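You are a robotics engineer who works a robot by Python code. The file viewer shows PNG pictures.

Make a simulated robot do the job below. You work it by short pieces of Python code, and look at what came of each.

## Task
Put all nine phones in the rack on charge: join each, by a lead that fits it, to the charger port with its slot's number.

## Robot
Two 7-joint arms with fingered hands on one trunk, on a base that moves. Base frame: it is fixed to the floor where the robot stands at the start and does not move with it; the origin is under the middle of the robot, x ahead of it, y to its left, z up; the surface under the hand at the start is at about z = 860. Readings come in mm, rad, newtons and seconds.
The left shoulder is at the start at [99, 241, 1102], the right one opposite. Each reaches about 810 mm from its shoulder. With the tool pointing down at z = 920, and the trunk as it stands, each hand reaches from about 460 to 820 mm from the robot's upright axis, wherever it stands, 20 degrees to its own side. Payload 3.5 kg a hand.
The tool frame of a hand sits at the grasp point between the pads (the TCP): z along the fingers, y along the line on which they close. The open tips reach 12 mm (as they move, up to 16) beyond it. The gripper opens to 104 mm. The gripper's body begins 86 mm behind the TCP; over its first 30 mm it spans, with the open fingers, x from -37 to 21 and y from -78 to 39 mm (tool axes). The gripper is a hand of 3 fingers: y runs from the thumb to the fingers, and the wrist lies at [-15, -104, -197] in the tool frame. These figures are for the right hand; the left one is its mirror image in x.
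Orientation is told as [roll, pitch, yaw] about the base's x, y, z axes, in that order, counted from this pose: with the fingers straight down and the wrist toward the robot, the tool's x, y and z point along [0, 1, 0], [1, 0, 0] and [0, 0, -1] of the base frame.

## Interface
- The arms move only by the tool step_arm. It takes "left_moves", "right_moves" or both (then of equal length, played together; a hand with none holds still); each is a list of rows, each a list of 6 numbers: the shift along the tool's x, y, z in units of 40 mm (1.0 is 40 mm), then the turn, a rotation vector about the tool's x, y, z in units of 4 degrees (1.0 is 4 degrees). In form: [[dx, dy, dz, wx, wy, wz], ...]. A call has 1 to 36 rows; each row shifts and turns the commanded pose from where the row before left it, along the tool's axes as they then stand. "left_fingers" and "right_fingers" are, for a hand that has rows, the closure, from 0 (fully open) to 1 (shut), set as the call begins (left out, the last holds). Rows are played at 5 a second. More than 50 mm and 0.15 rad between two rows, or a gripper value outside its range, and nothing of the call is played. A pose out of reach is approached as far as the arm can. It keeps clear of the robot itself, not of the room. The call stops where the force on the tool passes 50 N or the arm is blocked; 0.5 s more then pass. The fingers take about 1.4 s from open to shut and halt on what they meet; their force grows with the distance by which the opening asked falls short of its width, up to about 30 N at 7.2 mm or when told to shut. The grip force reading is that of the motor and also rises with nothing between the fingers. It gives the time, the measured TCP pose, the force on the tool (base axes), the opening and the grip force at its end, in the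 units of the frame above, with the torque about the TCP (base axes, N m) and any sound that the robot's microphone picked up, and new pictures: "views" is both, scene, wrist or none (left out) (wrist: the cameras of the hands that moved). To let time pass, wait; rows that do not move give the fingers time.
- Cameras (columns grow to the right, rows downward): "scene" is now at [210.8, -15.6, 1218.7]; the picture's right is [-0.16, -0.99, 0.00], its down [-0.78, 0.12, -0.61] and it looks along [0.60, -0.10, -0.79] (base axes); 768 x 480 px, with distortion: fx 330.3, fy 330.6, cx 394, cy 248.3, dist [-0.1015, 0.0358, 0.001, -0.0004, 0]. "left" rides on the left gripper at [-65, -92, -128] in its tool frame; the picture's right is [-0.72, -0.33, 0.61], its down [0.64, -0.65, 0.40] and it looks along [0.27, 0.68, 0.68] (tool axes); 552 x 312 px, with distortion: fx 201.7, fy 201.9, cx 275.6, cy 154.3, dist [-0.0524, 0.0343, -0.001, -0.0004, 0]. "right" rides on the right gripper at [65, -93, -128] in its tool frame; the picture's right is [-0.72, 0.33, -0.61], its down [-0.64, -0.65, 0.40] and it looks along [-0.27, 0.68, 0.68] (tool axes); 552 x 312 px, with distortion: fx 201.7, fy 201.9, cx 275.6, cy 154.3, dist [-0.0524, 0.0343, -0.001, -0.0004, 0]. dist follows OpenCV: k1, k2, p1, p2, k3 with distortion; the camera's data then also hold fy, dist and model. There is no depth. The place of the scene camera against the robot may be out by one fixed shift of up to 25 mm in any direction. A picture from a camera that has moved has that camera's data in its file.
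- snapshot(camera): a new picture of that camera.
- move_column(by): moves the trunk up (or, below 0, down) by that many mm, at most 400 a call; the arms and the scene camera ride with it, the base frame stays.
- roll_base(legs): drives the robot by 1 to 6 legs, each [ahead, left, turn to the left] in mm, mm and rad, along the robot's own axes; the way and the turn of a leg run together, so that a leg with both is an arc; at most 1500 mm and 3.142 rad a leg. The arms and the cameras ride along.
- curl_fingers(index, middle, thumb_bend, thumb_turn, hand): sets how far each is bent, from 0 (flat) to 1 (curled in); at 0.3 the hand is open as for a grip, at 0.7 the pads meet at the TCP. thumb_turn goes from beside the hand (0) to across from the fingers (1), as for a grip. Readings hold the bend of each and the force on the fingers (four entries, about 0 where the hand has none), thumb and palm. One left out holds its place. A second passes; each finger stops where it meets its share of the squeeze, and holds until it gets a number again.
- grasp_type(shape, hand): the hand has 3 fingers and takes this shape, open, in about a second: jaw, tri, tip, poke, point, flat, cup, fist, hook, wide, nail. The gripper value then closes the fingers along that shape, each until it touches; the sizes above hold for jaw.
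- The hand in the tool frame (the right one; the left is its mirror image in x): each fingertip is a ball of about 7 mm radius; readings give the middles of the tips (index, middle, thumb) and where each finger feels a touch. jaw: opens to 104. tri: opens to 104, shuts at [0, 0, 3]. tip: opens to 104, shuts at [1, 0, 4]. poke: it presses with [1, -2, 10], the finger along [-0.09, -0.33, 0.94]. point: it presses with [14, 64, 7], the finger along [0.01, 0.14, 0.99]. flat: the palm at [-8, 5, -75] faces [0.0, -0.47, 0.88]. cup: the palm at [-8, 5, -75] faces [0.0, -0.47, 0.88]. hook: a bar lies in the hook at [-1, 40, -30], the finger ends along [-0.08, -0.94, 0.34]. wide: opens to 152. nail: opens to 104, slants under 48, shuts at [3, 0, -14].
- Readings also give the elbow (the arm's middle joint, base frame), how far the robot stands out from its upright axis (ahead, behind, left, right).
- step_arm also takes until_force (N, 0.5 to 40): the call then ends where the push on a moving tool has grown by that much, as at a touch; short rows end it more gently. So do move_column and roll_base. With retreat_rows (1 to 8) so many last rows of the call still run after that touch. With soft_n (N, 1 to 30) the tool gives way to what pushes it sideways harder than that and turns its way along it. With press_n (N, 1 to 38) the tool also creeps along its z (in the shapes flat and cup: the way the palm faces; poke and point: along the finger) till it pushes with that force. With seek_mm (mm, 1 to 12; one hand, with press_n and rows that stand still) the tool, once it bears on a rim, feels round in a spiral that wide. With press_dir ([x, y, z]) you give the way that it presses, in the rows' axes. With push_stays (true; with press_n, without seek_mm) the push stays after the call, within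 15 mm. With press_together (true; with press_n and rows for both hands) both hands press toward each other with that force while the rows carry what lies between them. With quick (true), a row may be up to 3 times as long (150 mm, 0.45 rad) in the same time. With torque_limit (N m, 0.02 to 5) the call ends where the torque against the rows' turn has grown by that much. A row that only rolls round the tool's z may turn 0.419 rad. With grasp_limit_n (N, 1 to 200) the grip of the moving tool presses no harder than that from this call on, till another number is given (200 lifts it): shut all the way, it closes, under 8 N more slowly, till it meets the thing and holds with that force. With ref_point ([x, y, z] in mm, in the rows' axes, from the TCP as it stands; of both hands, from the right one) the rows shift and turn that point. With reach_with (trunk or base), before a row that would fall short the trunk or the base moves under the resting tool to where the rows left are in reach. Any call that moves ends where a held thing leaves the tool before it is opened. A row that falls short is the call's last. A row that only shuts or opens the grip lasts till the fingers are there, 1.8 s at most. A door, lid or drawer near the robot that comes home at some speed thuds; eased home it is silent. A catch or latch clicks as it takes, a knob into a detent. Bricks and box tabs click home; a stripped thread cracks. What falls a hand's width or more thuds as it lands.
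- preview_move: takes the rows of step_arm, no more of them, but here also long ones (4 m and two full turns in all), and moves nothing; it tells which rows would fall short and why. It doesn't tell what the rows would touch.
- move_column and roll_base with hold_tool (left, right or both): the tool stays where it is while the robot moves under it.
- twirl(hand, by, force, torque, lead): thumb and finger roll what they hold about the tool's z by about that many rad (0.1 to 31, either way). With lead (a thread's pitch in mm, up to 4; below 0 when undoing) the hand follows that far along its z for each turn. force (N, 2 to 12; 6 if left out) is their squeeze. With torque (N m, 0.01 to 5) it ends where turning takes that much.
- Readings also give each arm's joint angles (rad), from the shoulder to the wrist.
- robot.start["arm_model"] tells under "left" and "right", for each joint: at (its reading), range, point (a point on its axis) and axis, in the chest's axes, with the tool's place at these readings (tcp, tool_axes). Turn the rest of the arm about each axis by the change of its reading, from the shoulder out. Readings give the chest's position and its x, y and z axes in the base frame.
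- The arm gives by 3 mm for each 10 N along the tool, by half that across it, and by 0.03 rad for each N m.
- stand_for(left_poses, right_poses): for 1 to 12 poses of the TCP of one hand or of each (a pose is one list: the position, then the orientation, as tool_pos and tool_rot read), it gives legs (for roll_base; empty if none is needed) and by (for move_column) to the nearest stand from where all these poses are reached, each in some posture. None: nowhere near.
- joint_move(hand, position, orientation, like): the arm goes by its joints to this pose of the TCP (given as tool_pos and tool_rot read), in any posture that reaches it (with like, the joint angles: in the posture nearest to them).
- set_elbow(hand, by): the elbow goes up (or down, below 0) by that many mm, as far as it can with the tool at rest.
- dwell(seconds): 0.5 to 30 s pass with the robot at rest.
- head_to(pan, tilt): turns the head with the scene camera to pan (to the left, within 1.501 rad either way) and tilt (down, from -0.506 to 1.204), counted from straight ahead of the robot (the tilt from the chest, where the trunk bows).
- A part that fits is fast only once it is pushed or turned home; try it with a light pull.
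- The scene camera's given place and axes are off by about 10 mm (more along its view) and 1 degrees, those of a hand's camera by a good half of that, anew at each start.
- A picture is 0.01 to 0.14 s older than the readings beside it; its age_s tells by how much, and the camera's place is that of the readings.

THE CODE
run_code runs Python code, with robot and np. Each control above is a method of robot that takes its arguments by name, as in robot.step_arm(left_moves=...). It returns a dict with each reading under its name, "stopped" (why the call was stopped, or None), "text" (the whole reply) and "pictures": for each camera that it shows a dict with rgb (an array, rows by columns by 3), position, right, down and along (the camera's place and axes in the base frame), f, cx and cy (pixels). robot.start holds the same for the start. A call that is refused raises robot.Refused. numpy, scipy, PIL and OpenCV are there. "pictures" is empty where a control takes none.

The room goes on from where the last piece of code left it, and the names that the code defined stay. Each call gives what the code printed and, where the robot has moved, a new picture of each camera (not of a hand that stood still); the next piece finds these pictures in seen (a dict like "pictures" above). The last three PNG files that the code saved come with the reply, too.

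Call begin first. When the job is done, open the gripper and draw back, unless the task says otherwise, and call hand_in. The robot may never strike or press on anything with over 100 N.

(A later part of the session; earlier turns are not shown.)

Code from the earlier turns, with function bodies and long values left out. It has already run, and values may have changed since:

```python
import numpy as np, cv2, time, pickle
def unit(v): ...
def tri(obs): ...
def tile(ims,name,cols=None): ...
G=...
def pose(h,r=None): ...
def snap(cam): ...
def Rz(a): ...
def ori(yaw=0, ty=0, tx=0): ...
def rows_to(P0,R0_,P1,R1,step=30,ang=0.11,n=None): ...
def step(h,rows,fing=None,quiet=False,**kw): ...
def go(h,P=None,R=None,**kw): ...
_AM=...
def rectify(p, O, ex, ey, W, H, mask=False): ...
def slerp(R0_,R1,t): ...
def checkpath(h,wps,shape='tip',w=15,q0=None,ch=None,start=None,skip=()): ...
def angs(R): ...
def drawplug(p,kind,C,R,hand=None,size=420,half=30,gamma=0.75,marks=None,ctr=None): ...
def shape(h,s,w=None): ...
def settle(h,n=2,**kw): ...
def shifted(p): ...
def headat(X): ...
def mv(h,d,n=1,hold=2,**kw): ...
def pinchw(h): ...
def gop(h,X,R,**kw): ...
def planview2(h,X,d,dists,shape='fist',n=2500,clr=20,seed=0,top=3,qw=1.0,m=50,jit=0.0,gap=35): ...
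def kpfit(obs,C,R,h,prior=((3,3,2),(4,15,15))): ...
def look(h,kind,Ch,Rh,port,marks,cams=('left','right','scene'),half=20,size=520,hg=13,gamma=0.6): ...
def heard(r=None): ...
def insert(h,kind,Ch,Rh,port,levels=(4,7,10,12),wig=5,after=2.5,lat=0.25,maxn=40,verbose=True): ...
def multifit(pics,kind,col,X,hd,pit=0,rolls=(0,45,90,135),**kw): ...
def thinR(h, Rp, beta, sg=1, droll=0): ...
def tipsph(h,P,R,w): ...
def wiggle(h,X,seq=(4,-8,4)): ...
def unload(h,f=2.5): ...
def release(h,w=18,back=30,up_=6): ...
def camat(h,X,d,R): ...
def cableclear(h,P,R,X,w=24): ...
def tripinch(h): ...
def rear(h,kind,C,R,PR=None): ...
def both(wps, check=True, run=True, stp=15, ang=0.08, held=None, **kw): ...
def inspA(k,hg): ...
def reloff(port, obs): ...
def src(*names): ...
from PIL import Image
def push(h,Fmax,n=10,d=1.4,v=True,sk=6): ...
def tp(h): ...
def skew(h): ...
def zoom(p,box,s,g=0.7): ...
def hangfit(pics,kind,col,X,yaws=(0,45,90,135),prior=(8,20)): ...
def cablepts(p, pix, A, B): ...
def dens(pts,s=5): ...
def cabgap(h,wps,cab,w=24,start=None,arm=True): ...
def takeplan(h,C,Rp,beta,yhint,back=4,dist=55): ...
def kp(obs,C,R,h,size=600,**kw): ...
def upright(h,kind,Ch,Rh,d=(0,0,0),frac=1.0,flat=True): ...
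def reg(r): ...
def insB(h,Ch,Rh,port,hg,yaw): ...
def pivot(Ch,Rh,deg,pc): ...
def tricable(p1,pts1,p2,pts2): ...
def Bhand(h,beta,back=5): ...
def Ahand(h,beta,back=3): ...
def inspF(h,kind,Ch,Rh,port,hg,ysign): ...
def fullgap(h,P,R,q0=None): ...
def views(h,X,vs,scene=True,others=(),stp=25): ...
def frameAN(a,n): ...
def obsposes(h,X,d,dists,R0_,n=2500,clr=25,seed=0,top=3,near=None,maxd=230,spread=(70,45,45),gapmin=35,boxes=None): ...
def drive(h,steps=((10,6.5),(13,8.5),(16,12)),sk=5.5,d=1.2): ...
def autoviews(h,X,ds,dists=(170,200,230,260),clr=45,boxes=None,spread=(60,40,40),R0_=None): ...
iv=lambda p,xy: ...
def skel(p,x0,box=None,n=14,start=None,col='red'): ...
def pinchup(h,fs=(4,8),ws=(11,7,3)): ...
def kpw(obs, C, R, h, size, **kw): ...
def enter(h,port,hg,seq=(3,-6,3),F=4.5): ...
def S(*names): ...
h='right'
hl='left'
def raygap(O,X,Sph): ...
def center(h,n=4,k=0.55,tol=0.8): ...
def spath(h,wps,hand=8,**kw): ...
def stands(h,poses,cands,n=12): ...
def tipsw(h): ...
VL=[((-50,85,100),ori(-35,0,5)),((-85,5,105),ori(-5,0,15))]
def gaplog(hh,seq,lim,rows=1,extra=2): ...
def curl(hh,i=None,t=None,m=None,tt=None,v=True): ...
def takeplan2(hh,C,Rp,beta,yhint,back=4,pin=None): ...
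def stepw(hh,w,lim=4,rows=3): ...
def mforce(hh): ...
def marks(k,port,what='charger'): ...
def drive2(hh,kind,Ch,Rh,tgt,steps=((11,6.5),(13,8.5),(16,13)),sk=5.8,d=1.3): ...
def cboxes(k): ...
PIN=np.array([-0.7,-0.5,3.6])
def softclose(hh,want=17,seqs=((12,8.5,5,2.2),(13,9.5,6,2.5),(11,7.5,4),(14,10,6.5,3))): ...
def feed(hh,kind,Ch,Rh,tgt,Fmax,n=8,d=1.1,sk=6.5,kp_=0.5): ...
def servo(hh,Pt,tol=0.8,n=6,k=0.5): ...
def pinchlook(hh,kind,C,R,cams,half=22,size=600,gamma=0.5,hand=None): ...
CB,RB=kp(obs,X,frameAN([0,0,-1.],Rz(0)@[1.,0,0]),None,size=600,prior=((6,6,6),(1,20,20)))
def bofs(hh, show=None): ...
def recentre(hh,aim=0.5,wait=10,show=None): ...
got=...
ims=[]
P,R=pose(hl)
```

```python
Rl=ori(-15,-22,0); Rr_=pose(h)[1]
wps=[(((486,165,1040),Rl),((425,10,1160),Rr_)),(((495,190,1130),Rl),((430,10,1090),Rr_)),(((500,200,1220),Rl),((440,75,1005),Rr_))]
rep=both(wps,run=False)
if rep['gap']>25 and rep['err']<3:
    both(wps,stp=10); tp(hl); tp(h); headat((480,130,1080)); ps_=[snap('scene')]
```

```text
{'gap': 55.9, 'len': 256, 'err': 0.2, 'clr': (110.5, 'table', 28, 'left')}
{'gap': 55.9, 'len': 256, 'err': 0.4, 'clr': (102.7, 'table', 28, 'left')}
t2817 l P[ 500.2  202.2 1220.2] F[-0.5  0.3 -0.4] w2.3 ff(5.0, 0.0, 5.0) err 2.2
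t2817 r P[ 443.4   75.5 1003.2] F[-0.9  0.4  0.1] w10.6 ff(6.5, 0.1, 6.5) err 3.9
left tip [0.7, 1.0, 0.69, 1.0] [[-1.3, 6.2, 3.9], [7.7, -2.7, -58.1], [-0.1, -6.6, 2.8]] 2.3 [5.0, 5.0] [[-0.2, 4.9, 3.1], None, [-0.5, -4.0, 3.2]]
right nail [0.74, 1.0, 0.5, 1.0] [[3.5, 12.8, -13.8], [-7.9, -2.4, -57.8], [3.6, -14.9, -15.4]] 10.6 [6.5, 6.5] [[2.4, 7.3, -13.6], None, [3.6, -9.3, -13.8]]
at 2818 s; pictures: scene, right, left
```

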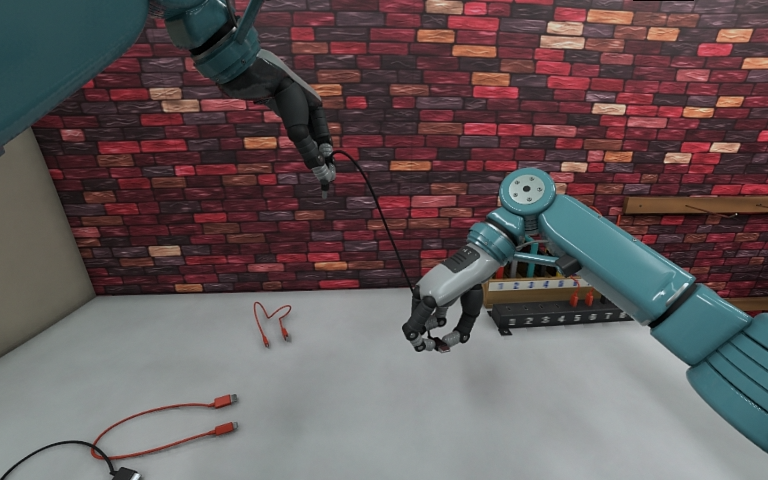

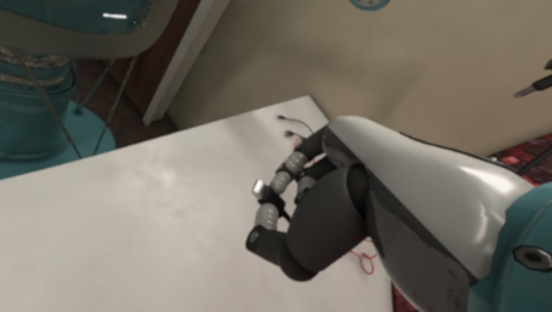

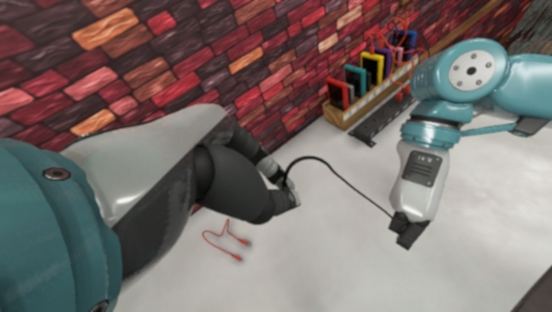

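```python
P,R=pose(h); go(h,P+[10,35,-15],stp=10,quiet=True)
step(h,[[0]*6]*3,fing=1-45/103.,quiet=True)
P,R=pose(h); go(h,P+[-50,-25,0],stp=10,quiet=True); go(h,P+[-40,-110,0],ori(85,-15,0),stp=12); shape(h,'tip',22)
reg(robot.dwell(seconds=8)); tp(hl)
ps_=[snap('scene'),snap('left'),snap('right')]
```

```text
t2826 r P[411.    3.  991.3] F[-0.2  0.8  0. ] w44.4 ff(0.0, 0.0, 0.0) err 1.4 mm 0.6 deg
left tip [0.7, 1.0, 0.69, 1.0] [[-1.3, 6.2, 3.9], [7.7, -2.7, -58.1], [-0.1, -6.6, 2.8]] 1.9 [4.4, 4.4] [[-0.7, 5.6, 2.6], None, [-1.1, -3.6, 2.6]]
at 2837 s; pictures: scene, right
```

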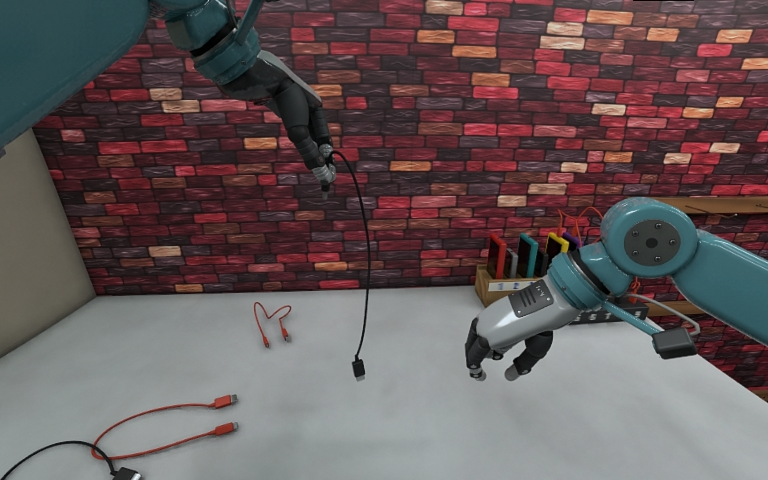

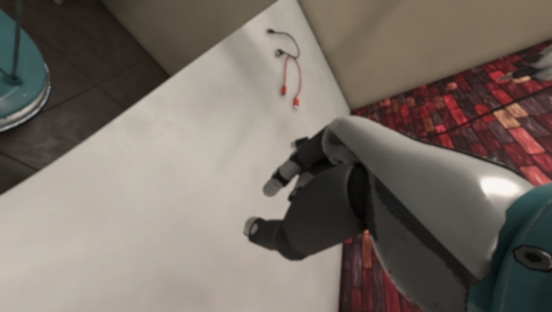

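```python
VR=[((d[0],-d[1],d[2]),ori(*(angs(R)*[-1,-1,1]))) for d,R in VL]; print([angs(R) for d,R in VR])
Pl,Rl=pose(hl)
wps=[((520,165,1240),ori(-45,-22,0)),((540,135,1250),ori(-75,-22,0))]
print(checkpath(hl,wps),[fullgap(hl,np.array(w[0],float),w[1]) for w in wps])
spath(h,[((430,-80,1000),ori(50,-10,0))],stp=15)
spath(hl,wps,stp=6,ang=0.05); reg(robot.dwell(seconds=10)); tp(hl)
p=snap('scene'); pl=snap('left'); pr=snap('right')
```

```text
[array([35., -0.,  5.]), array([ 5.,  0., 15.])]
{'hand': (238.3, 'wall', 14), 'arm': (259.9, 'table', 4), 'err': np.float64(415.0), 'jump': np.float64(1.14), 'q': array([ 2.04,  0.15, -0.94,  0.94,  1.86, -1.82, -0.24])} [(222.9, np.float64(313.8)), (214.7, np.float64(207.2))]
t2839 r P[430.6 -82.8 998.9] F[ 0.2 -0.1  0.9] w25.2 ff(0.0, 0.0, 0.0) err 3.0 mm 0.4 deg
Traceback (most recent call last):
  File "code418", line 6, in <module>
    spath(hl,wps,stp=6,ang=0.05); reg(robot.dwell(seconds=10)); tp(hl)
    ~~~~~^^^^^^^^^^^^^^^^^^^^^^^
  File "code273", line 2, in spath
    c=checkpath(h,wps); assert c['err']<5 and c['hand'][0]>hand and c['arm'][0]>15,c
                               ^^^^^^^^^^^^^^^^^^^^^^^^^^^^^^^^^^^^^^^^^^^^^^^^^^^
AssertionError: {'hand': (238.3, 'wall', 14), 'arm': (245.0, 'table', 5), 'err': np.float64(382.9), 'jump': np.float64(1.31), 'q': array([ 2.06,  0.06, -0.88,  0.71,  1.78, -1.87, -0.25])}
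at 2839 s; pictures: scene, right
```

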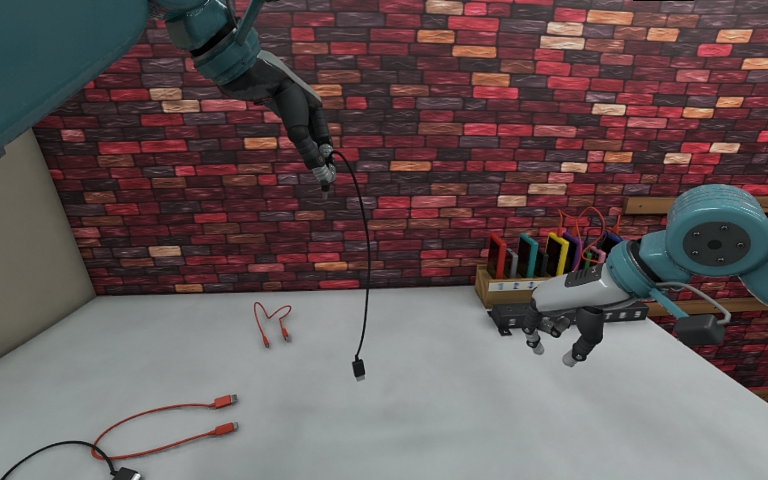

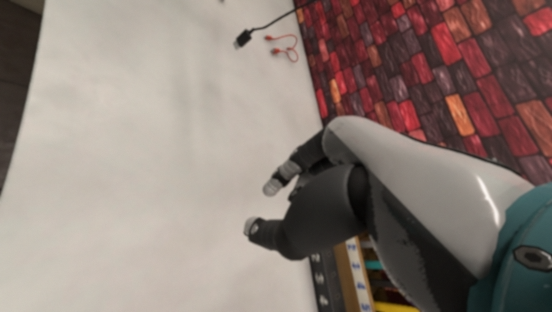

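```python
for yw,Pt in ((45,(480,160,1245)),(55,(480,160,1245)),(55,(470,160,1230))):
    wps=[((490,180,1235),ori(15,-22,0)),(Pt,ori(yw,-22,0))]
    print(yw,checkpath(hl,wps),fullgap(hl,np.array(Pt,float),wps[1][1]))
print(G.r[hl+'_joint angles'],_AM[hl]['rng'].T)
```

```text
45 {'hand': (339.4, 'wall', 37), 'arm': (292.1, 'table', 3), 'err': np.float64(0.1), 'jump': np.float64(0.18), 'q': array([ 2.41, -0.03, -1.34,  0.97,  1.23, -1.88,  1.78])} (241.1, np.float64(0.0))
55 {'hand': (339.4, 'wall', 37), 'arm': (292.1, 'table', 3), 'err': np.float64(0.2), 'jump': np.float64(0.18), 'q': array([ 2.43, -0.13, -1.38,  0.83,  1.21, -1.95,  1.87])} (238.8, np.float64(0.2))
55 {'hand': (339.4, 'wall', 37), 'arm': (292.1, 'table', 3), 'err': np.float64(0.1), 'jump': np.float64(0.18), 'q': array([ 2.4 , -0.07, -1.37,  0.98,  1.23, -1.98,  1.96])} (227.2, np.float64(0.1))
[2.155, 0.286, -1.08, 1.045, 1.513, -1.513, 0.698] [[-1.15 -0.4  -2.57  0.03 -2.86 -2.01 -3.  ]
 [ 2.97  2.57  2.57  2.51  2.86  2.01  3.  ]]
at 2839 s; pictures: none, as the robot has not moved
```

```python
wps=[((490,180,1235),ori(15,-25,-5)),((480,160,1245),ori(50,-30,-8))]
print(checkpath(hl,wps))
spath(hl,wps,stp=6,ang=0.05); reg(robot.dwell(seconds=10)); tp(hl)
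p=snap('scene'); pl=snap('left'); pr=snap('right')
```

```text
{'hand': (341.1, 'wall', 37), 'arm': (291.0, 'table', 3), 'err': np.float64(0.1), 'jump': np.float64(0.21), 'q': array([ 2.4 , -0.01, -1.37,  1.16,  1.1 , -1.93,  2.05])}
t2845 l P[ 478.4  158.8 1245. ] F[ 0.8  0.  -0.4] w2.5 ff(4.6, 0.0, 4.7) err 2.0 mm 0.3 deg
left tip [0.7, 1.0, 0.71, 1.0] [[-0.4, 6.0, 3.1], [7.7, -2.7, -58.1], [-1.1, -7.5, 3.7]] 2.5 [4.6, 4.7] [[-1.7, 5.1, 2.6], None, [-0.8, -3.9, 3.1]]
at 2855 s; pictures: scene, left
```

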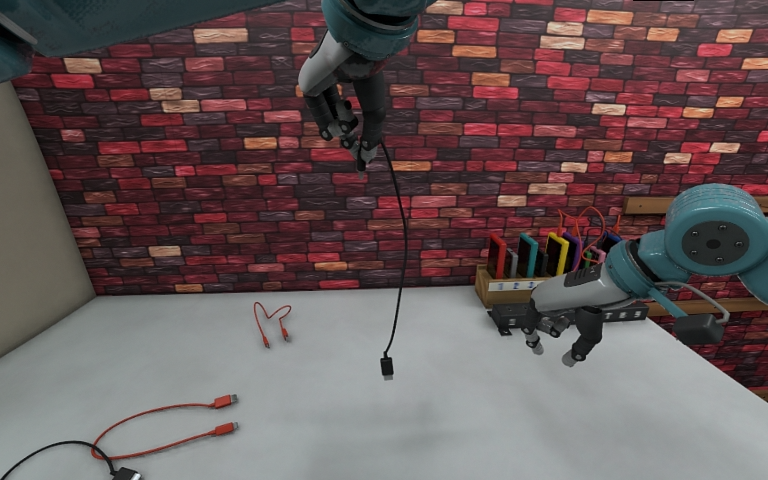

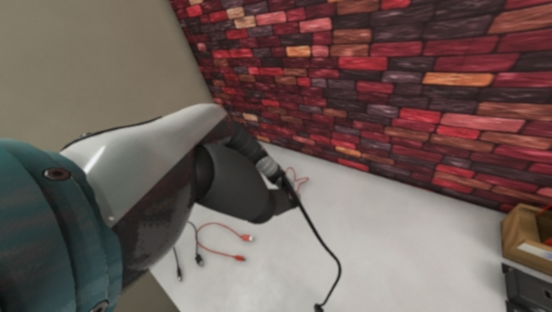

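```python
X,e=tri([(p,(387,366)),(pl,(318,308))]); print(X,e)
zoom(pr,(100,0,400,150),3).save('b.png')
```

```text
[454.81 135.75 974.68] [array([-0.9, -0.2]), array([0.6, 0.7])]
at 2855 s; pictures: b.png
```

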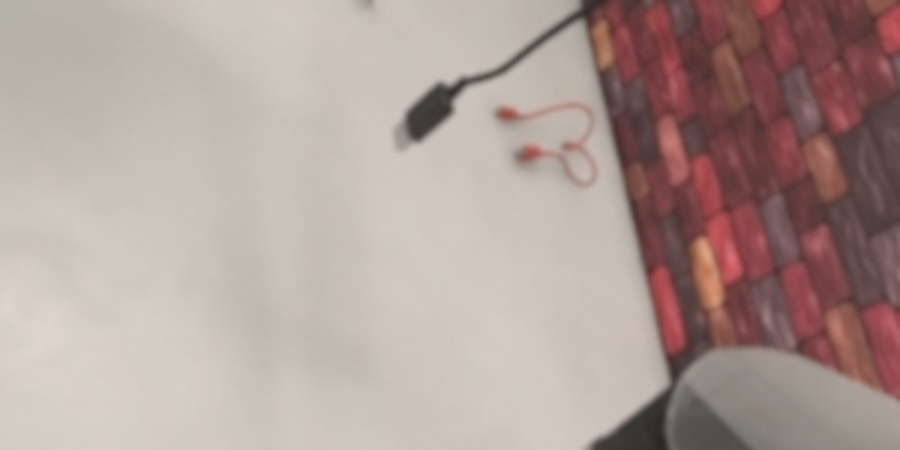

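```python
X,e=tri([(p,(387,366)),(pr,(243,37.5))]); print(X,e)
pp=views(h,X,VR)
CA,RA=hangfit(pp,'A','black',X)
tile([drawplug(shifted(q),'A',CA,RA,None,half=28,size=560,gamma=0.45) for q in pp],'a.png')
```

```text
[454.57 134.5  973.95] [array([0. , 0.3]), array([ 0.3, -0. ])]
view [502.  38. 932.] cable 82.1 gap (147.0, np.float64(0.1)) (69.6, 'table', 28) 0.0 True
view [423.  69. 926.] cable 38.8 gap (109.6, np.float64(0.1)) (60.0, 'table', 28) 0.0 False
hang [453.8 134.1 975.3] axis [-0.17 -0.1  -0.98] normal [ 0.98 -0.09 -0.16] nyaw -5 cost 121
at 2860 s; pictures: scene, right, a.png
```

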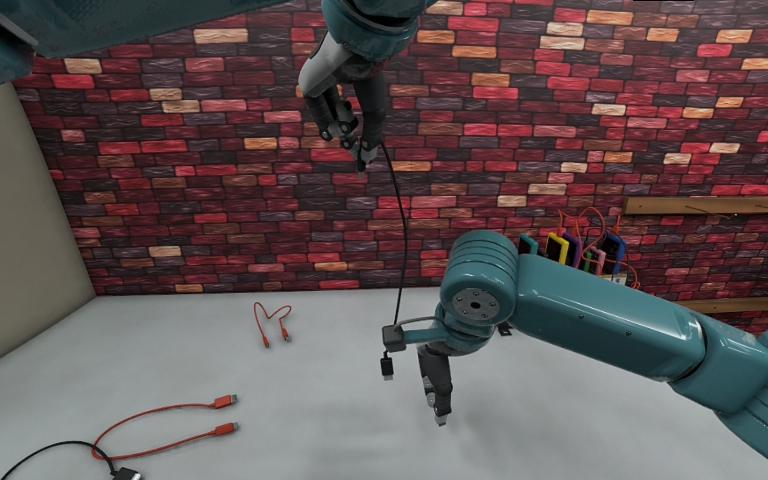

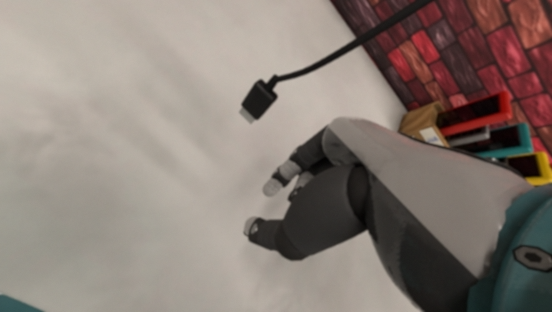

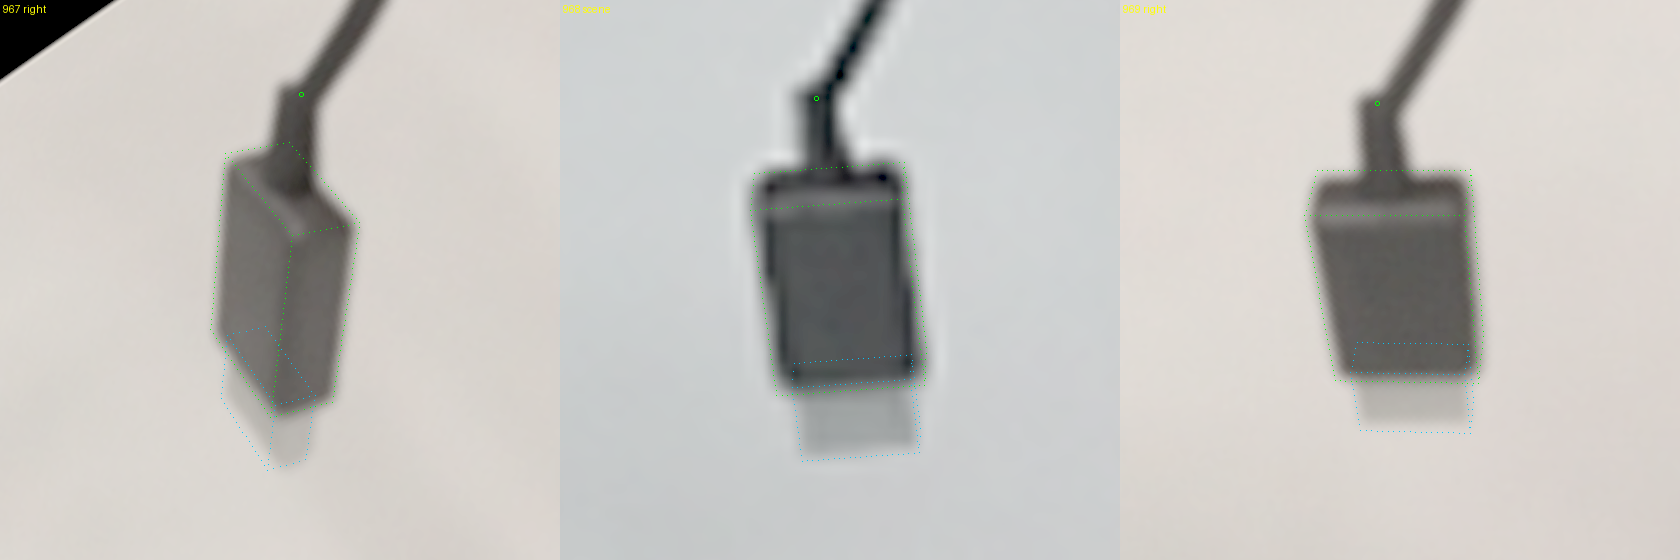

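```python
Pg,Rg,ap=takeplan2(h,CA,RA,42,(1,0,0),3.5,PIN*[-1,1,1]); print(Pg,angs(Rg),ap)
q0=np.array(G.r[h+'_joint angles']); m=_AM[h]['rng']
for dv in (0,-60,-120,-180):
  for da in (0,20):
    P_=Pg+[0,dv,0]; R_=Rz(da)@Rg
    c=checkpath(h,[(P_+[-60,-40,0],slerp(pose(h)[1],R_,0.5)),(P_,R_)]); print(dv,da,c['err'],c['arm'],c['q'],np.minimum(c['q']-m[:,0],m[:,1]-c['q']).min().round(2))
print(robot.preview_move(right_moves=rows_to(*pose(h),Pg+[0,-120,0],Rg))['text'][:600])
```

```text
[455.52 136.6  981.47] [  5.11 -47.86  13.6 ] [-0.22 -0.97  0.  ]
0 0 0.3 (183.1, 'table', 6) [ 2.   -0.29 -1.77  0.95  1.1  -1.96  0.81] 0.05
0 20 0.0 (177.5, 'table', 6) [ 1.96 -0.1  -1.66  1.36  0.93 -1.9   0.71] 0.1
-60 0 0.3 (182.3, 'table', 6) [ 2.02 -0.06 -1.78  1.25  1.12 -1.98  0.89] 0.03
-60 20 0.0 (177.0, 'table', 6) [ 1.94  0.1  -1.63  1.59  0.9  -1.93  0.72] 0.07
-120 0 0.4 (174.5, 'table', 6) [ 2.03  0.14 -1.77  1.47  1.09 -1.98  0.91] 0.03
-120 20 0.0 (174.0, 'table', 6) [ 1.92  0.3  -1.6   1.76  0.85 -1.94  0.68] 0.07
-180 0 0.0 (171.2, 'table', 6) [ 2.01  0.33 -1.74  1.62  1.01 -1.99  0.86] 0.02
-180 20 0.0 (171.0, 'table', 6) [ 1.88  0.49 -1.56  1.89  0.8  -1.92  0.6 ] 0.09
every row is in reach
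right fingertips at the last pose, as now bent (base frame): [[458.0, -113.0, 975.0], [456.0, -79.0, 1019.0], [424.0, -101.0, 982.0]]
at 2860 s; pictures: scene
```

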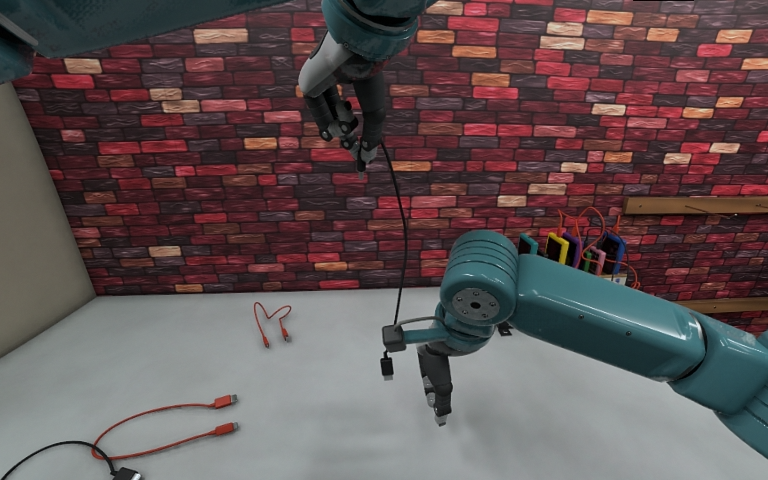

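```python
p=pp[1]
cab=tricable(p,[(386,352),(393,335),(398,310),(403,280),(406,240)],pp[0],[(0,0),(1,1)]) if False else None
tile([zoom(pp[0],(0,0,552,312),1.5),zoom(pp[2],(0,0,552,312),1.5)],'b.png')
PINR=PIN*[-1,1,1]
Pg,Rg,ap=takeplan2(h,CA,Rz(10)@RA,37,(1,0,0),3.5,PINR); print(Pg,angs(Rg),ap)
cab=np.array([CA-RA[:,0]*22,CA-RA[:,0]*22+[8,-15,35],CA+[18,-22,110],CA+[25,-22,180],CA+[30,-10,260]])
tile([drawplug(q,None,CA+[0,0,100],RA,None,half=170,size=600,marks=dens(cab,12)) for q in (pp[0],pp[1],pr)],'a.png')
wps=[((350,60,965),ori(10,-10,10)),((350,190,975),ori(15,-35,10)),(Pg-ap*60,Rg),(Pg-ap*20,Rg),(Pg,Rg)]
print(cabgap(h,wps,cab)); print(checkpath(h,wps)); print([fullgap(h,np.array(w[0],float),w[1]) for w in wps])
```

```text
[455.11 136.6  981.65] [ 13.5  -42.99  12.46] [-0.08 -1.    0.  ]
[(29.2, 7), (62.1, 40), (51.5, 47), (20.4, 47), (16.4, 47)]
{'hand': (69.6, 'table', 28), 'arm': (169.7, 'table', 6), 'err': np.float64(4.0), 'jump': np.float64(0.26), 'q': array([ 1.91, -0.14, -1.56,  1.22,  0.9 , -1.99,  0.77])}
[(134.1, np.float64(0.0)), (66.6, np.float64(0.1)), (117.8, np.float64(10.7)), (114.4, np.float64(0.0)), (108.9, np.float64(0.0))]
at 2860 s; pictures: b.png, a.png
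```

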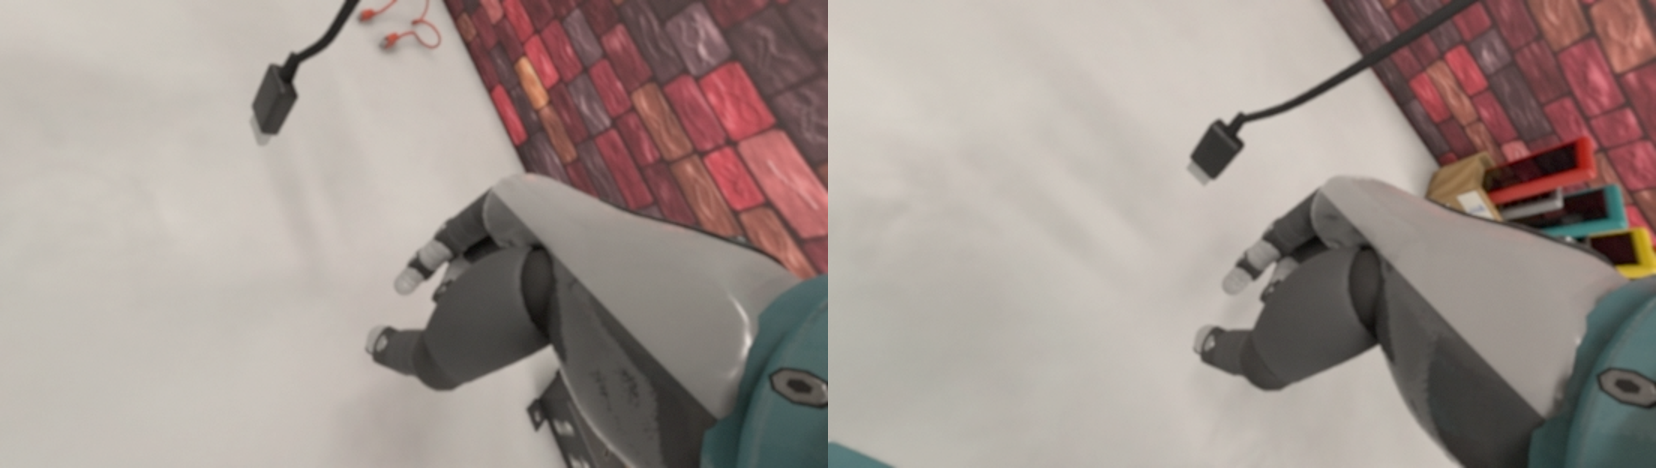

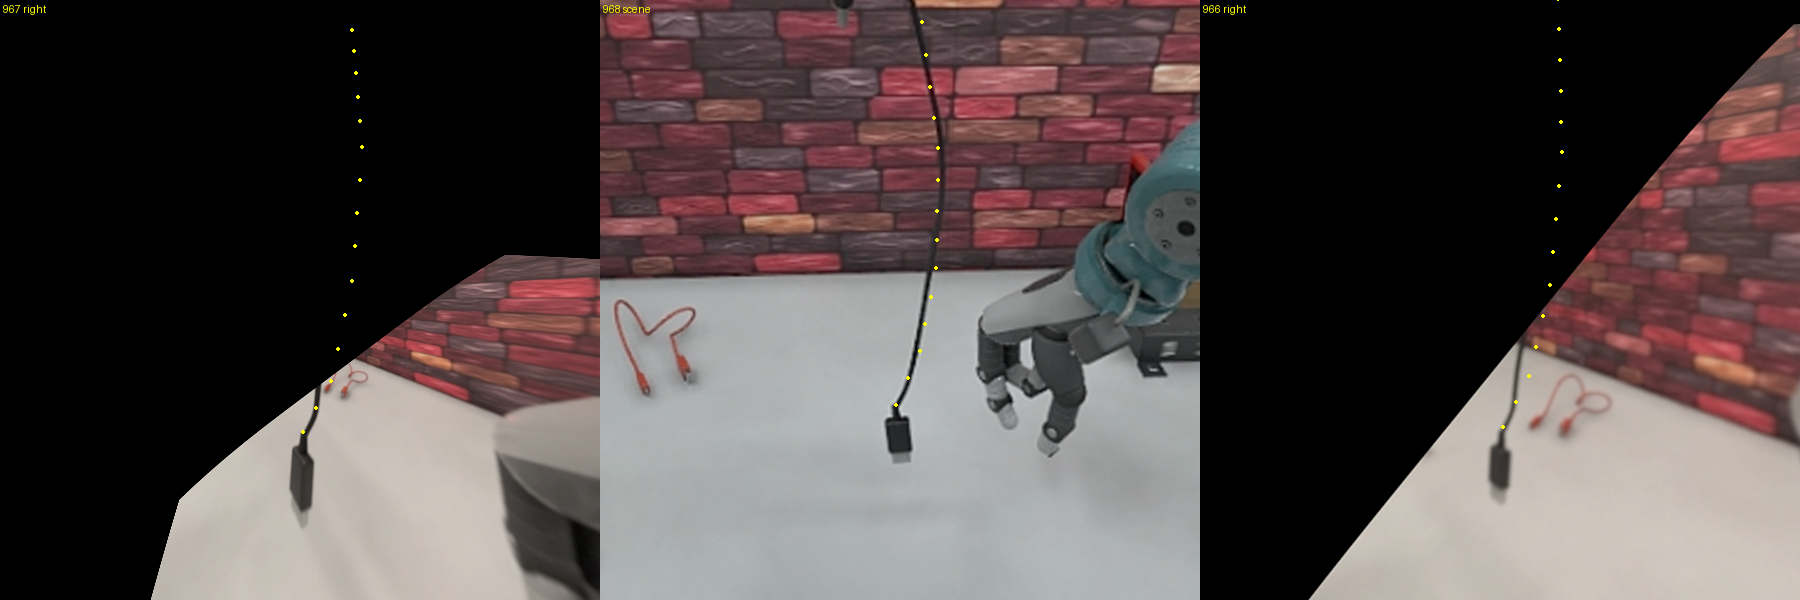

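```python
Rg=ori(5,-42,4); Pg=CA-RA[:,0]*3.5-Rg@PINR; ap=Rg[:,2].copy(); ap[2]=0; ap=unit(ap)
print('pinch axis vs normal',np.degrees(np.arccos(abs(Rg[:,1]@RA[:,2]))).round(1), 'plug axis in tool',(Rg.T@RA[:,0]).round(2))
cab[1:,0]-=12
wps=[((350,60,965),ori(10,-10,10)),((360,185,975),ori(10,-35,0)),(Pg-ap*50,Rg),(Pg-ap*22,Rg)]
print(cabgap(h,wps+[(Pg,Rg)],cab)); print(checkpath(h,wps+[(Pg,Rg)]))
spath(h,wps[:3],stp=14); spath(h,wps[3:],stp=7); settle(h,3)
ps_=[snap('right'),snap('scene')]
tile([drawplug(q,'A',CA,RA,None,half=30,size=600,gamma=0.5) for q in ps_],'a.png')
```

```text
pinch axis vs normal 9.5 plug axis in tool [ 0.59 -0.12  0.8 ]
[(25.9, 7), (54.5, 37), (45.1, 47), (23.9, 47), (17.4, 46)]
{'hand': (69.6, 'table', 28), 'arm': (169.7, 'table', 6), 'err': np.float64(0.3), 'jump': np.float64(0.2), 'q': array([ 2.04, -0.14, -1.75,  1.28,  1.08, -1.88,  0.99])}
t2865 r P[454.4 185.5 980.7] F[-0.5 -0.1 -0.2] w25.2 ff(0.0, 0.0, 0.0) err 2.0 mm 0.3 deg
t2867 r P[457.6 158.7 983.8] F[-0.2  0.   0.4] w25.2 ff(0.0, 0.0, 0.0) err 3.0 mm 0.4 deg
at 2867 s; pictures: scene, right, a.png
```

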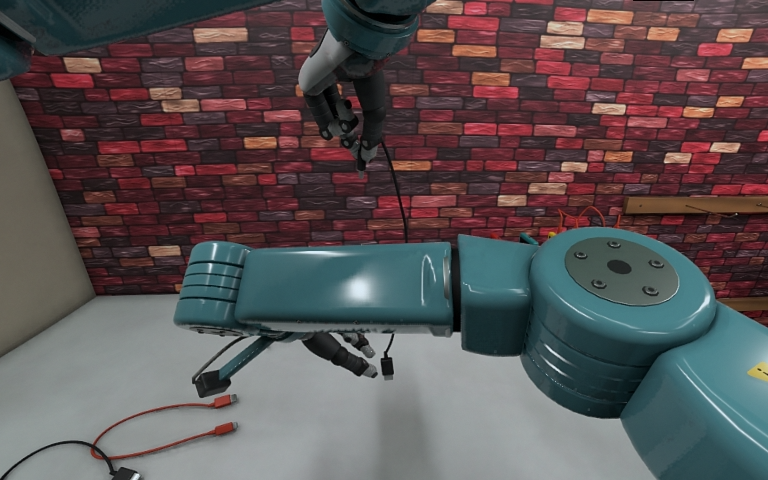

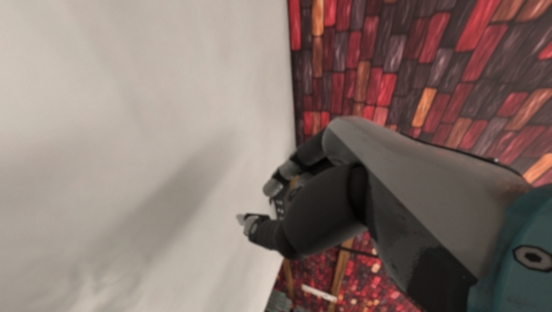

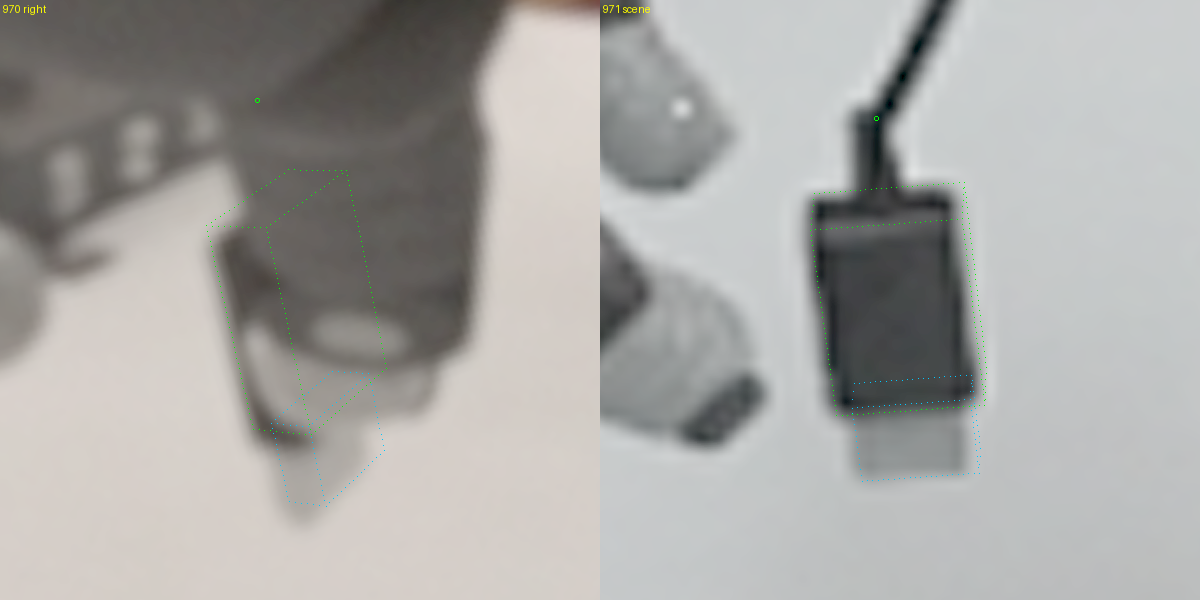

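```python
Pt=Pg+[0,0.5,-1]
go(h,Pt,Rg,stp=4); settle(h,3); servo(h,Pt,tol=0.9,k=0.4,n=4)
def pinchlook(hh,kind,C,R,cams,half=22,size=600,gamma=0.5,hand=None):
    ps=[snap(c) for c in cams]; t=np.array(G.r[hh+'_fingertips']); Pn,Rn=pose(hh); tw=Pn+t@Rn.T; print(t[[0,2]])
    tile([drawplug(q,kind,C,R,hand,half=half,size=size,gamma=gamma,marks=[tw[0],tw[2],Pn+Rn@(PIN if hh=='left' else PINR)]) for q in ps],'a.png'); return ps
stepw(h,15)
ps_=pinchlook(h,'A',CA,RA,('right','scene'),half=26)
```

```text
t2869 r P[453.8 138.4 978.6] F[0.2 0.1 0. ] w25.2 ff(0.0, 0.1, 0.1) err 2.9 mm 0.5 deg
servo 3 [ 0.4 -0.2 -1.3]
w 15 gap 28.2 [ 0.8 13.5  3.5] [ -0.2 -14.7   2. ] 15.3 [0.0, 0.0] None
[[  0.8  13.5   3.5]
 [ -0.2 -14.7   2. ]]
at 2875 s; pictures: scene, right, a.png
```

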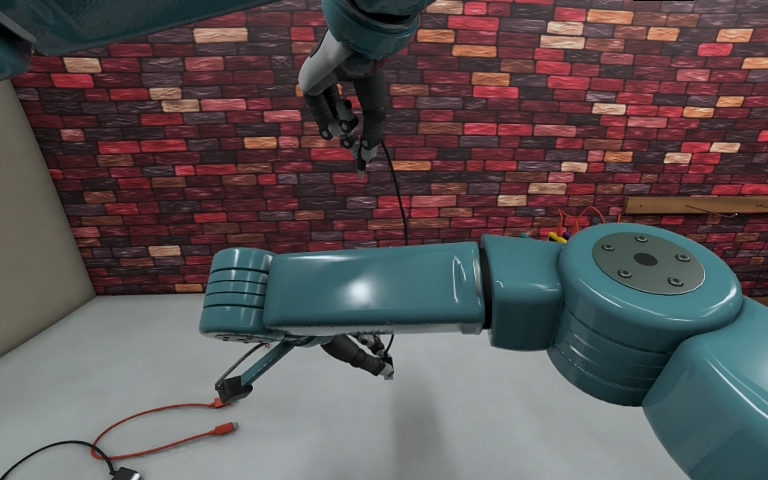

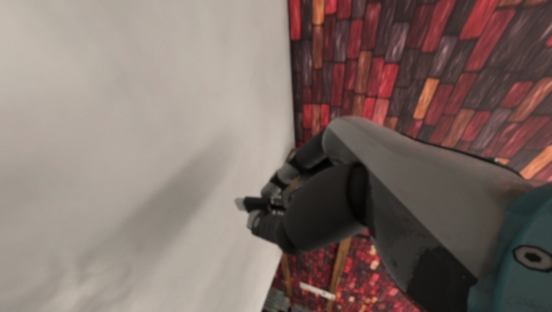

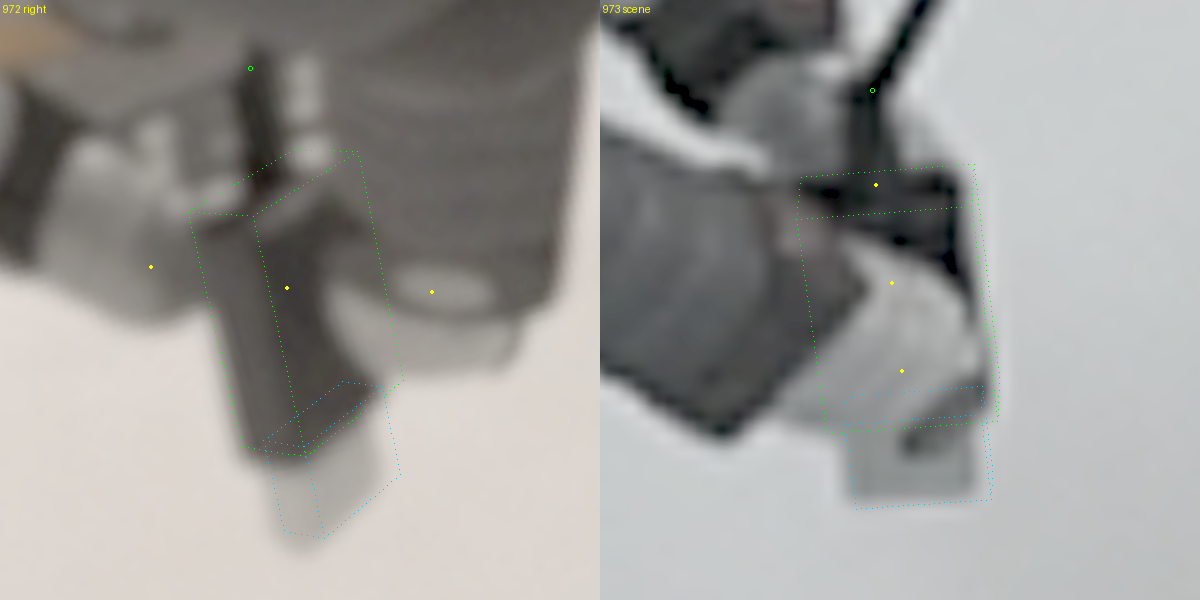

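```python
mv(h,(0,0.5,1.0),hold=3)
ok=softclose(h,seqs=((9,5.5,2.2),)); print(ok)
ps_=pinchlook(h,'A',CA,RA,('right','scene'),half=26)
```

```text
w 9 gap 23.7 [ 1.2 11.5  4.3] [  0.4 -12.2   3.1] 8.6 [0.1, 0.0] None
w 5.5 gap 18.9 [0.5 9.3 4.2] [ 0.2 -9.6  2.5] 8.4 [2.5, 2.4] [[0.8, 3.8, 3.5], None, [0.4, -4.5, 3.4]]
True
[[ 0.5  9.3  4.2]
 [ 0.2 -9.6  2.5]]
at 2878 s; pictures: scene, right, a.png
```

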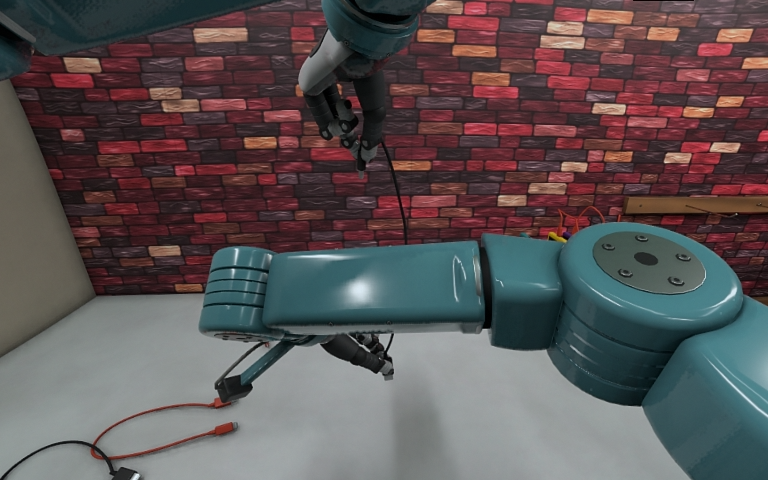

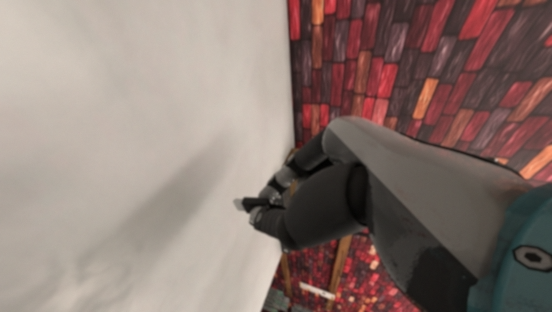

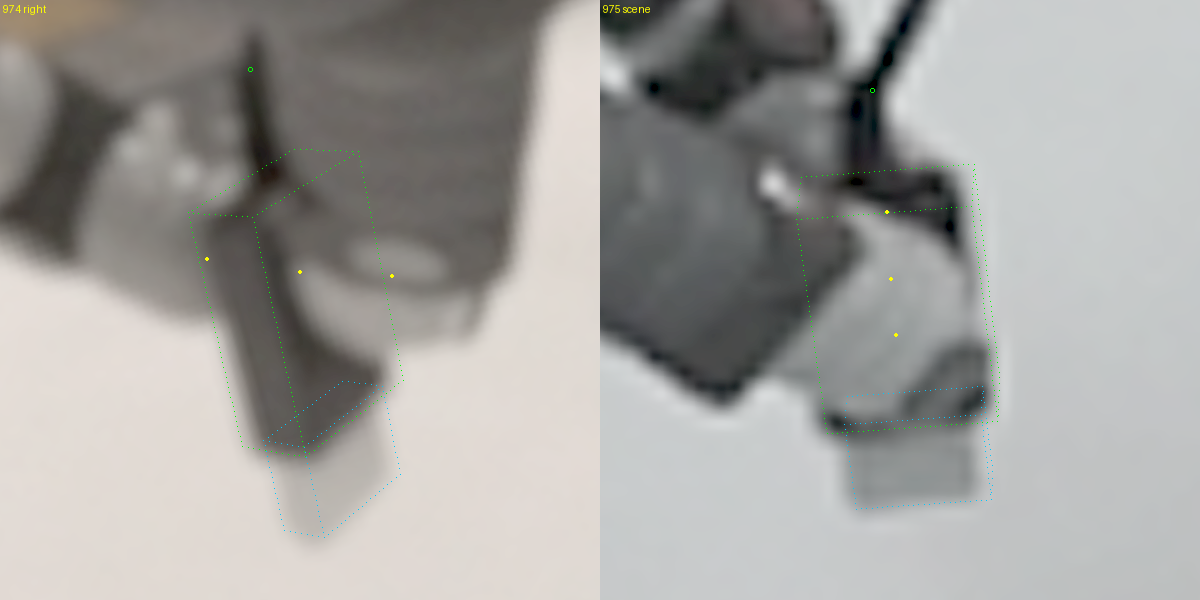

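```python
stepw(h,0,4); stepw(h,0,7); stepw(h,0,10)
P,R=pose(h); CAh=R.T@(CA+[-0.3,0.7,-1.0]-P); RAh=R.T@RA
a=RAh[:,0].copy(); a[1]*=0.3; RAh=frameAN(a,[0,np.sign(RAh[1,2]),0]); print(CAh,RAh.T.round(2))
wps=[(((500,165,1210),ori(30,-25,-5)),((465,100,1000),ori(45,-38,3))),(((520,175,1160),ori(0,-22,0)),((470,60,1000),ori(85,-35,5)))]
rep=both(wps,run=False)
if rep['gap']>25 and rep['err']<3: both(wps,stp=8,ang=0.06); tp(hl); tp(h)
```

```text
w 0 gap 18.9 [0.5 9.3 4.2] [ 0.2 -9.6  2.5] 8.4 [2.5, 2.5] [[0.4, 3.7, 3.1], None, [-0.6, -3.3, 3.1]]
w 0 gap 19.2 [1.9 8.6 4.5] [  0.8 -10.6   3.1] 6.9 [5.4, 5.5] [[0.3, 4.6, 3.0], None, [1.8, -4.2, 2.3]]
w 0 gap 17.1 [0.9 8.5 3.1] [ 0.9 -8.6  2.2] 7.9 [8.1, 8.2] [[1.0, 3.8, 2.7], None, [1.2, -4.7, 2.5]]
[ 3.31 -0.09  6.67] [[ 0.6  -0.04  0.8 ]
 [ 0.8  -0.   -0.6 ]
 [ 0.02  1.    0.03]]
{'gap': 93.0, 'len': 254, 'err': 0.4, 'clr': (121.1, 'table', 28, 'right')}
{'gap': 93.0, 'len': 258, 'err': 0.1, 'clr': (119.5, 'table', 28, 'right')}
t2886 l P[ 520.5  173.7 1160.2] F[-0.6  0.2 -0.3] w2.5 ff(4.7, 0.0, 4.7) err 1.4
t2886 r P[ 469.9   60.7 1000.3] F[ 0.2 -1.2 -0.6] w7.9 ff(8.1, 0.1, 8.1) err 0.7
left tip [0.7, 1.0, 0.71, 1.0] [[-0.4, 6.0, 3.1], [7.7, -2.7, -58.1], [-1.1, -7.5, 3.7]] 2.5 [4.7, 4.7] [[-0.2, 5.1, 3.2], None, [-0.3, -4.8, 3.7]]
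right tip [0.69, 1.0, 0.68, 1.0] [[0.9, 8.5, 3.1], [-9.7, -2.3, -57.7], [0.9, -8.6, 2.2]] 7.9 [8.1, 8.1] [[0.1, 4.9, 3.4], None, [0.4, -2.3, 2.9]]
at 2886 s; pictures: scene, right, left
```

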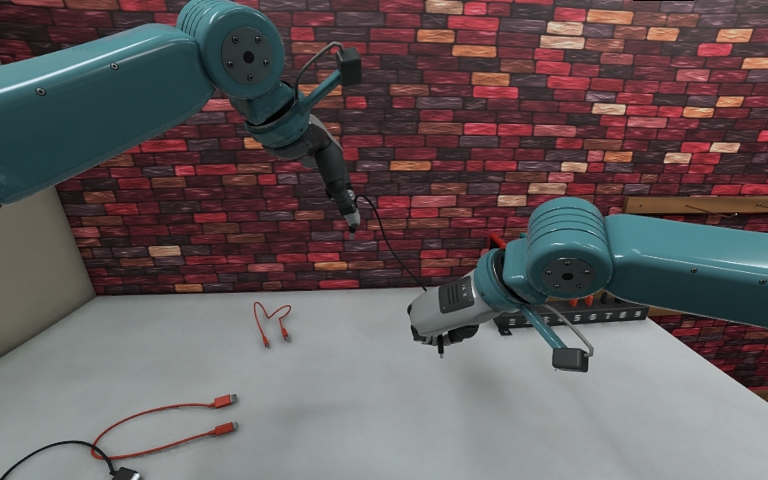

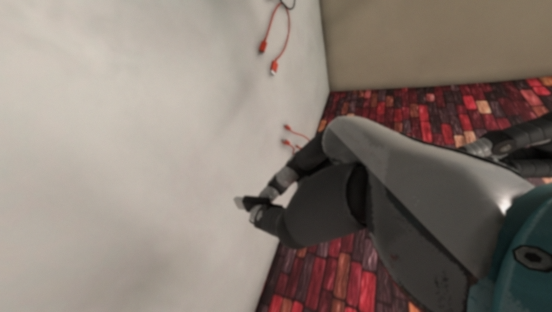

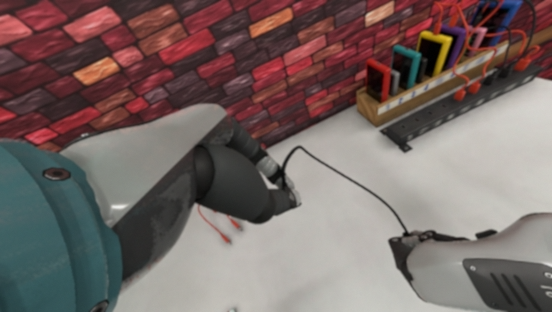

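```python
Pg_,Rg_,_=takeplan2(hl,np.zeros(3),frameAN([0,0,-1.],[1,0,0]),-25,(1,0,0),4.5,PIN); CBh=Rg_.T@(-Pg_); RBh=Rg_.T@frameAN([0,0,-1.],[1,0,0]); print(CBh,RBh.T)
pb=[snap('scene'),snap('left')]
Pl,Rl=pose(hl); Pr,Rr_=pose(h)
both([((Pl+[-30,0,-20],ori(45,-22,-5)),(Pr+[0,-40,0],Rr_))],stp=8,ang=0.06); settle(hl,2); pb.append(snap('scene'))
tile([drawplug(q,'B',CBh,RBh,hl,half=30,size=600,gamma=0.5) for q in pb],'a.png')
```

```text
[ 1.2  -0.5   7.68] [[ 0.42  0.    0.91]
 [ 0.91  0.   -0.42]
 [ 0.    1.    0.  ]]
{'gap': 106.3, 'len': 208, 'err': 0.1, 'clr': (135.7, 'table', 28, 'right')}
t2889 l P[ 489.2  174.9 1140.9] F[-0.1 -1.  -0.6] w2.5 ff(4.7, 0.0, 4.7) err 1.8
t2889 r P[ 471.3   21.6 1000. ] F[-0.3  0.4  0.7] w5.9 ff(7.9, 0.1, 8.0) err 1.8
at 2890 s; pictures: scene, right, left, a.png
```

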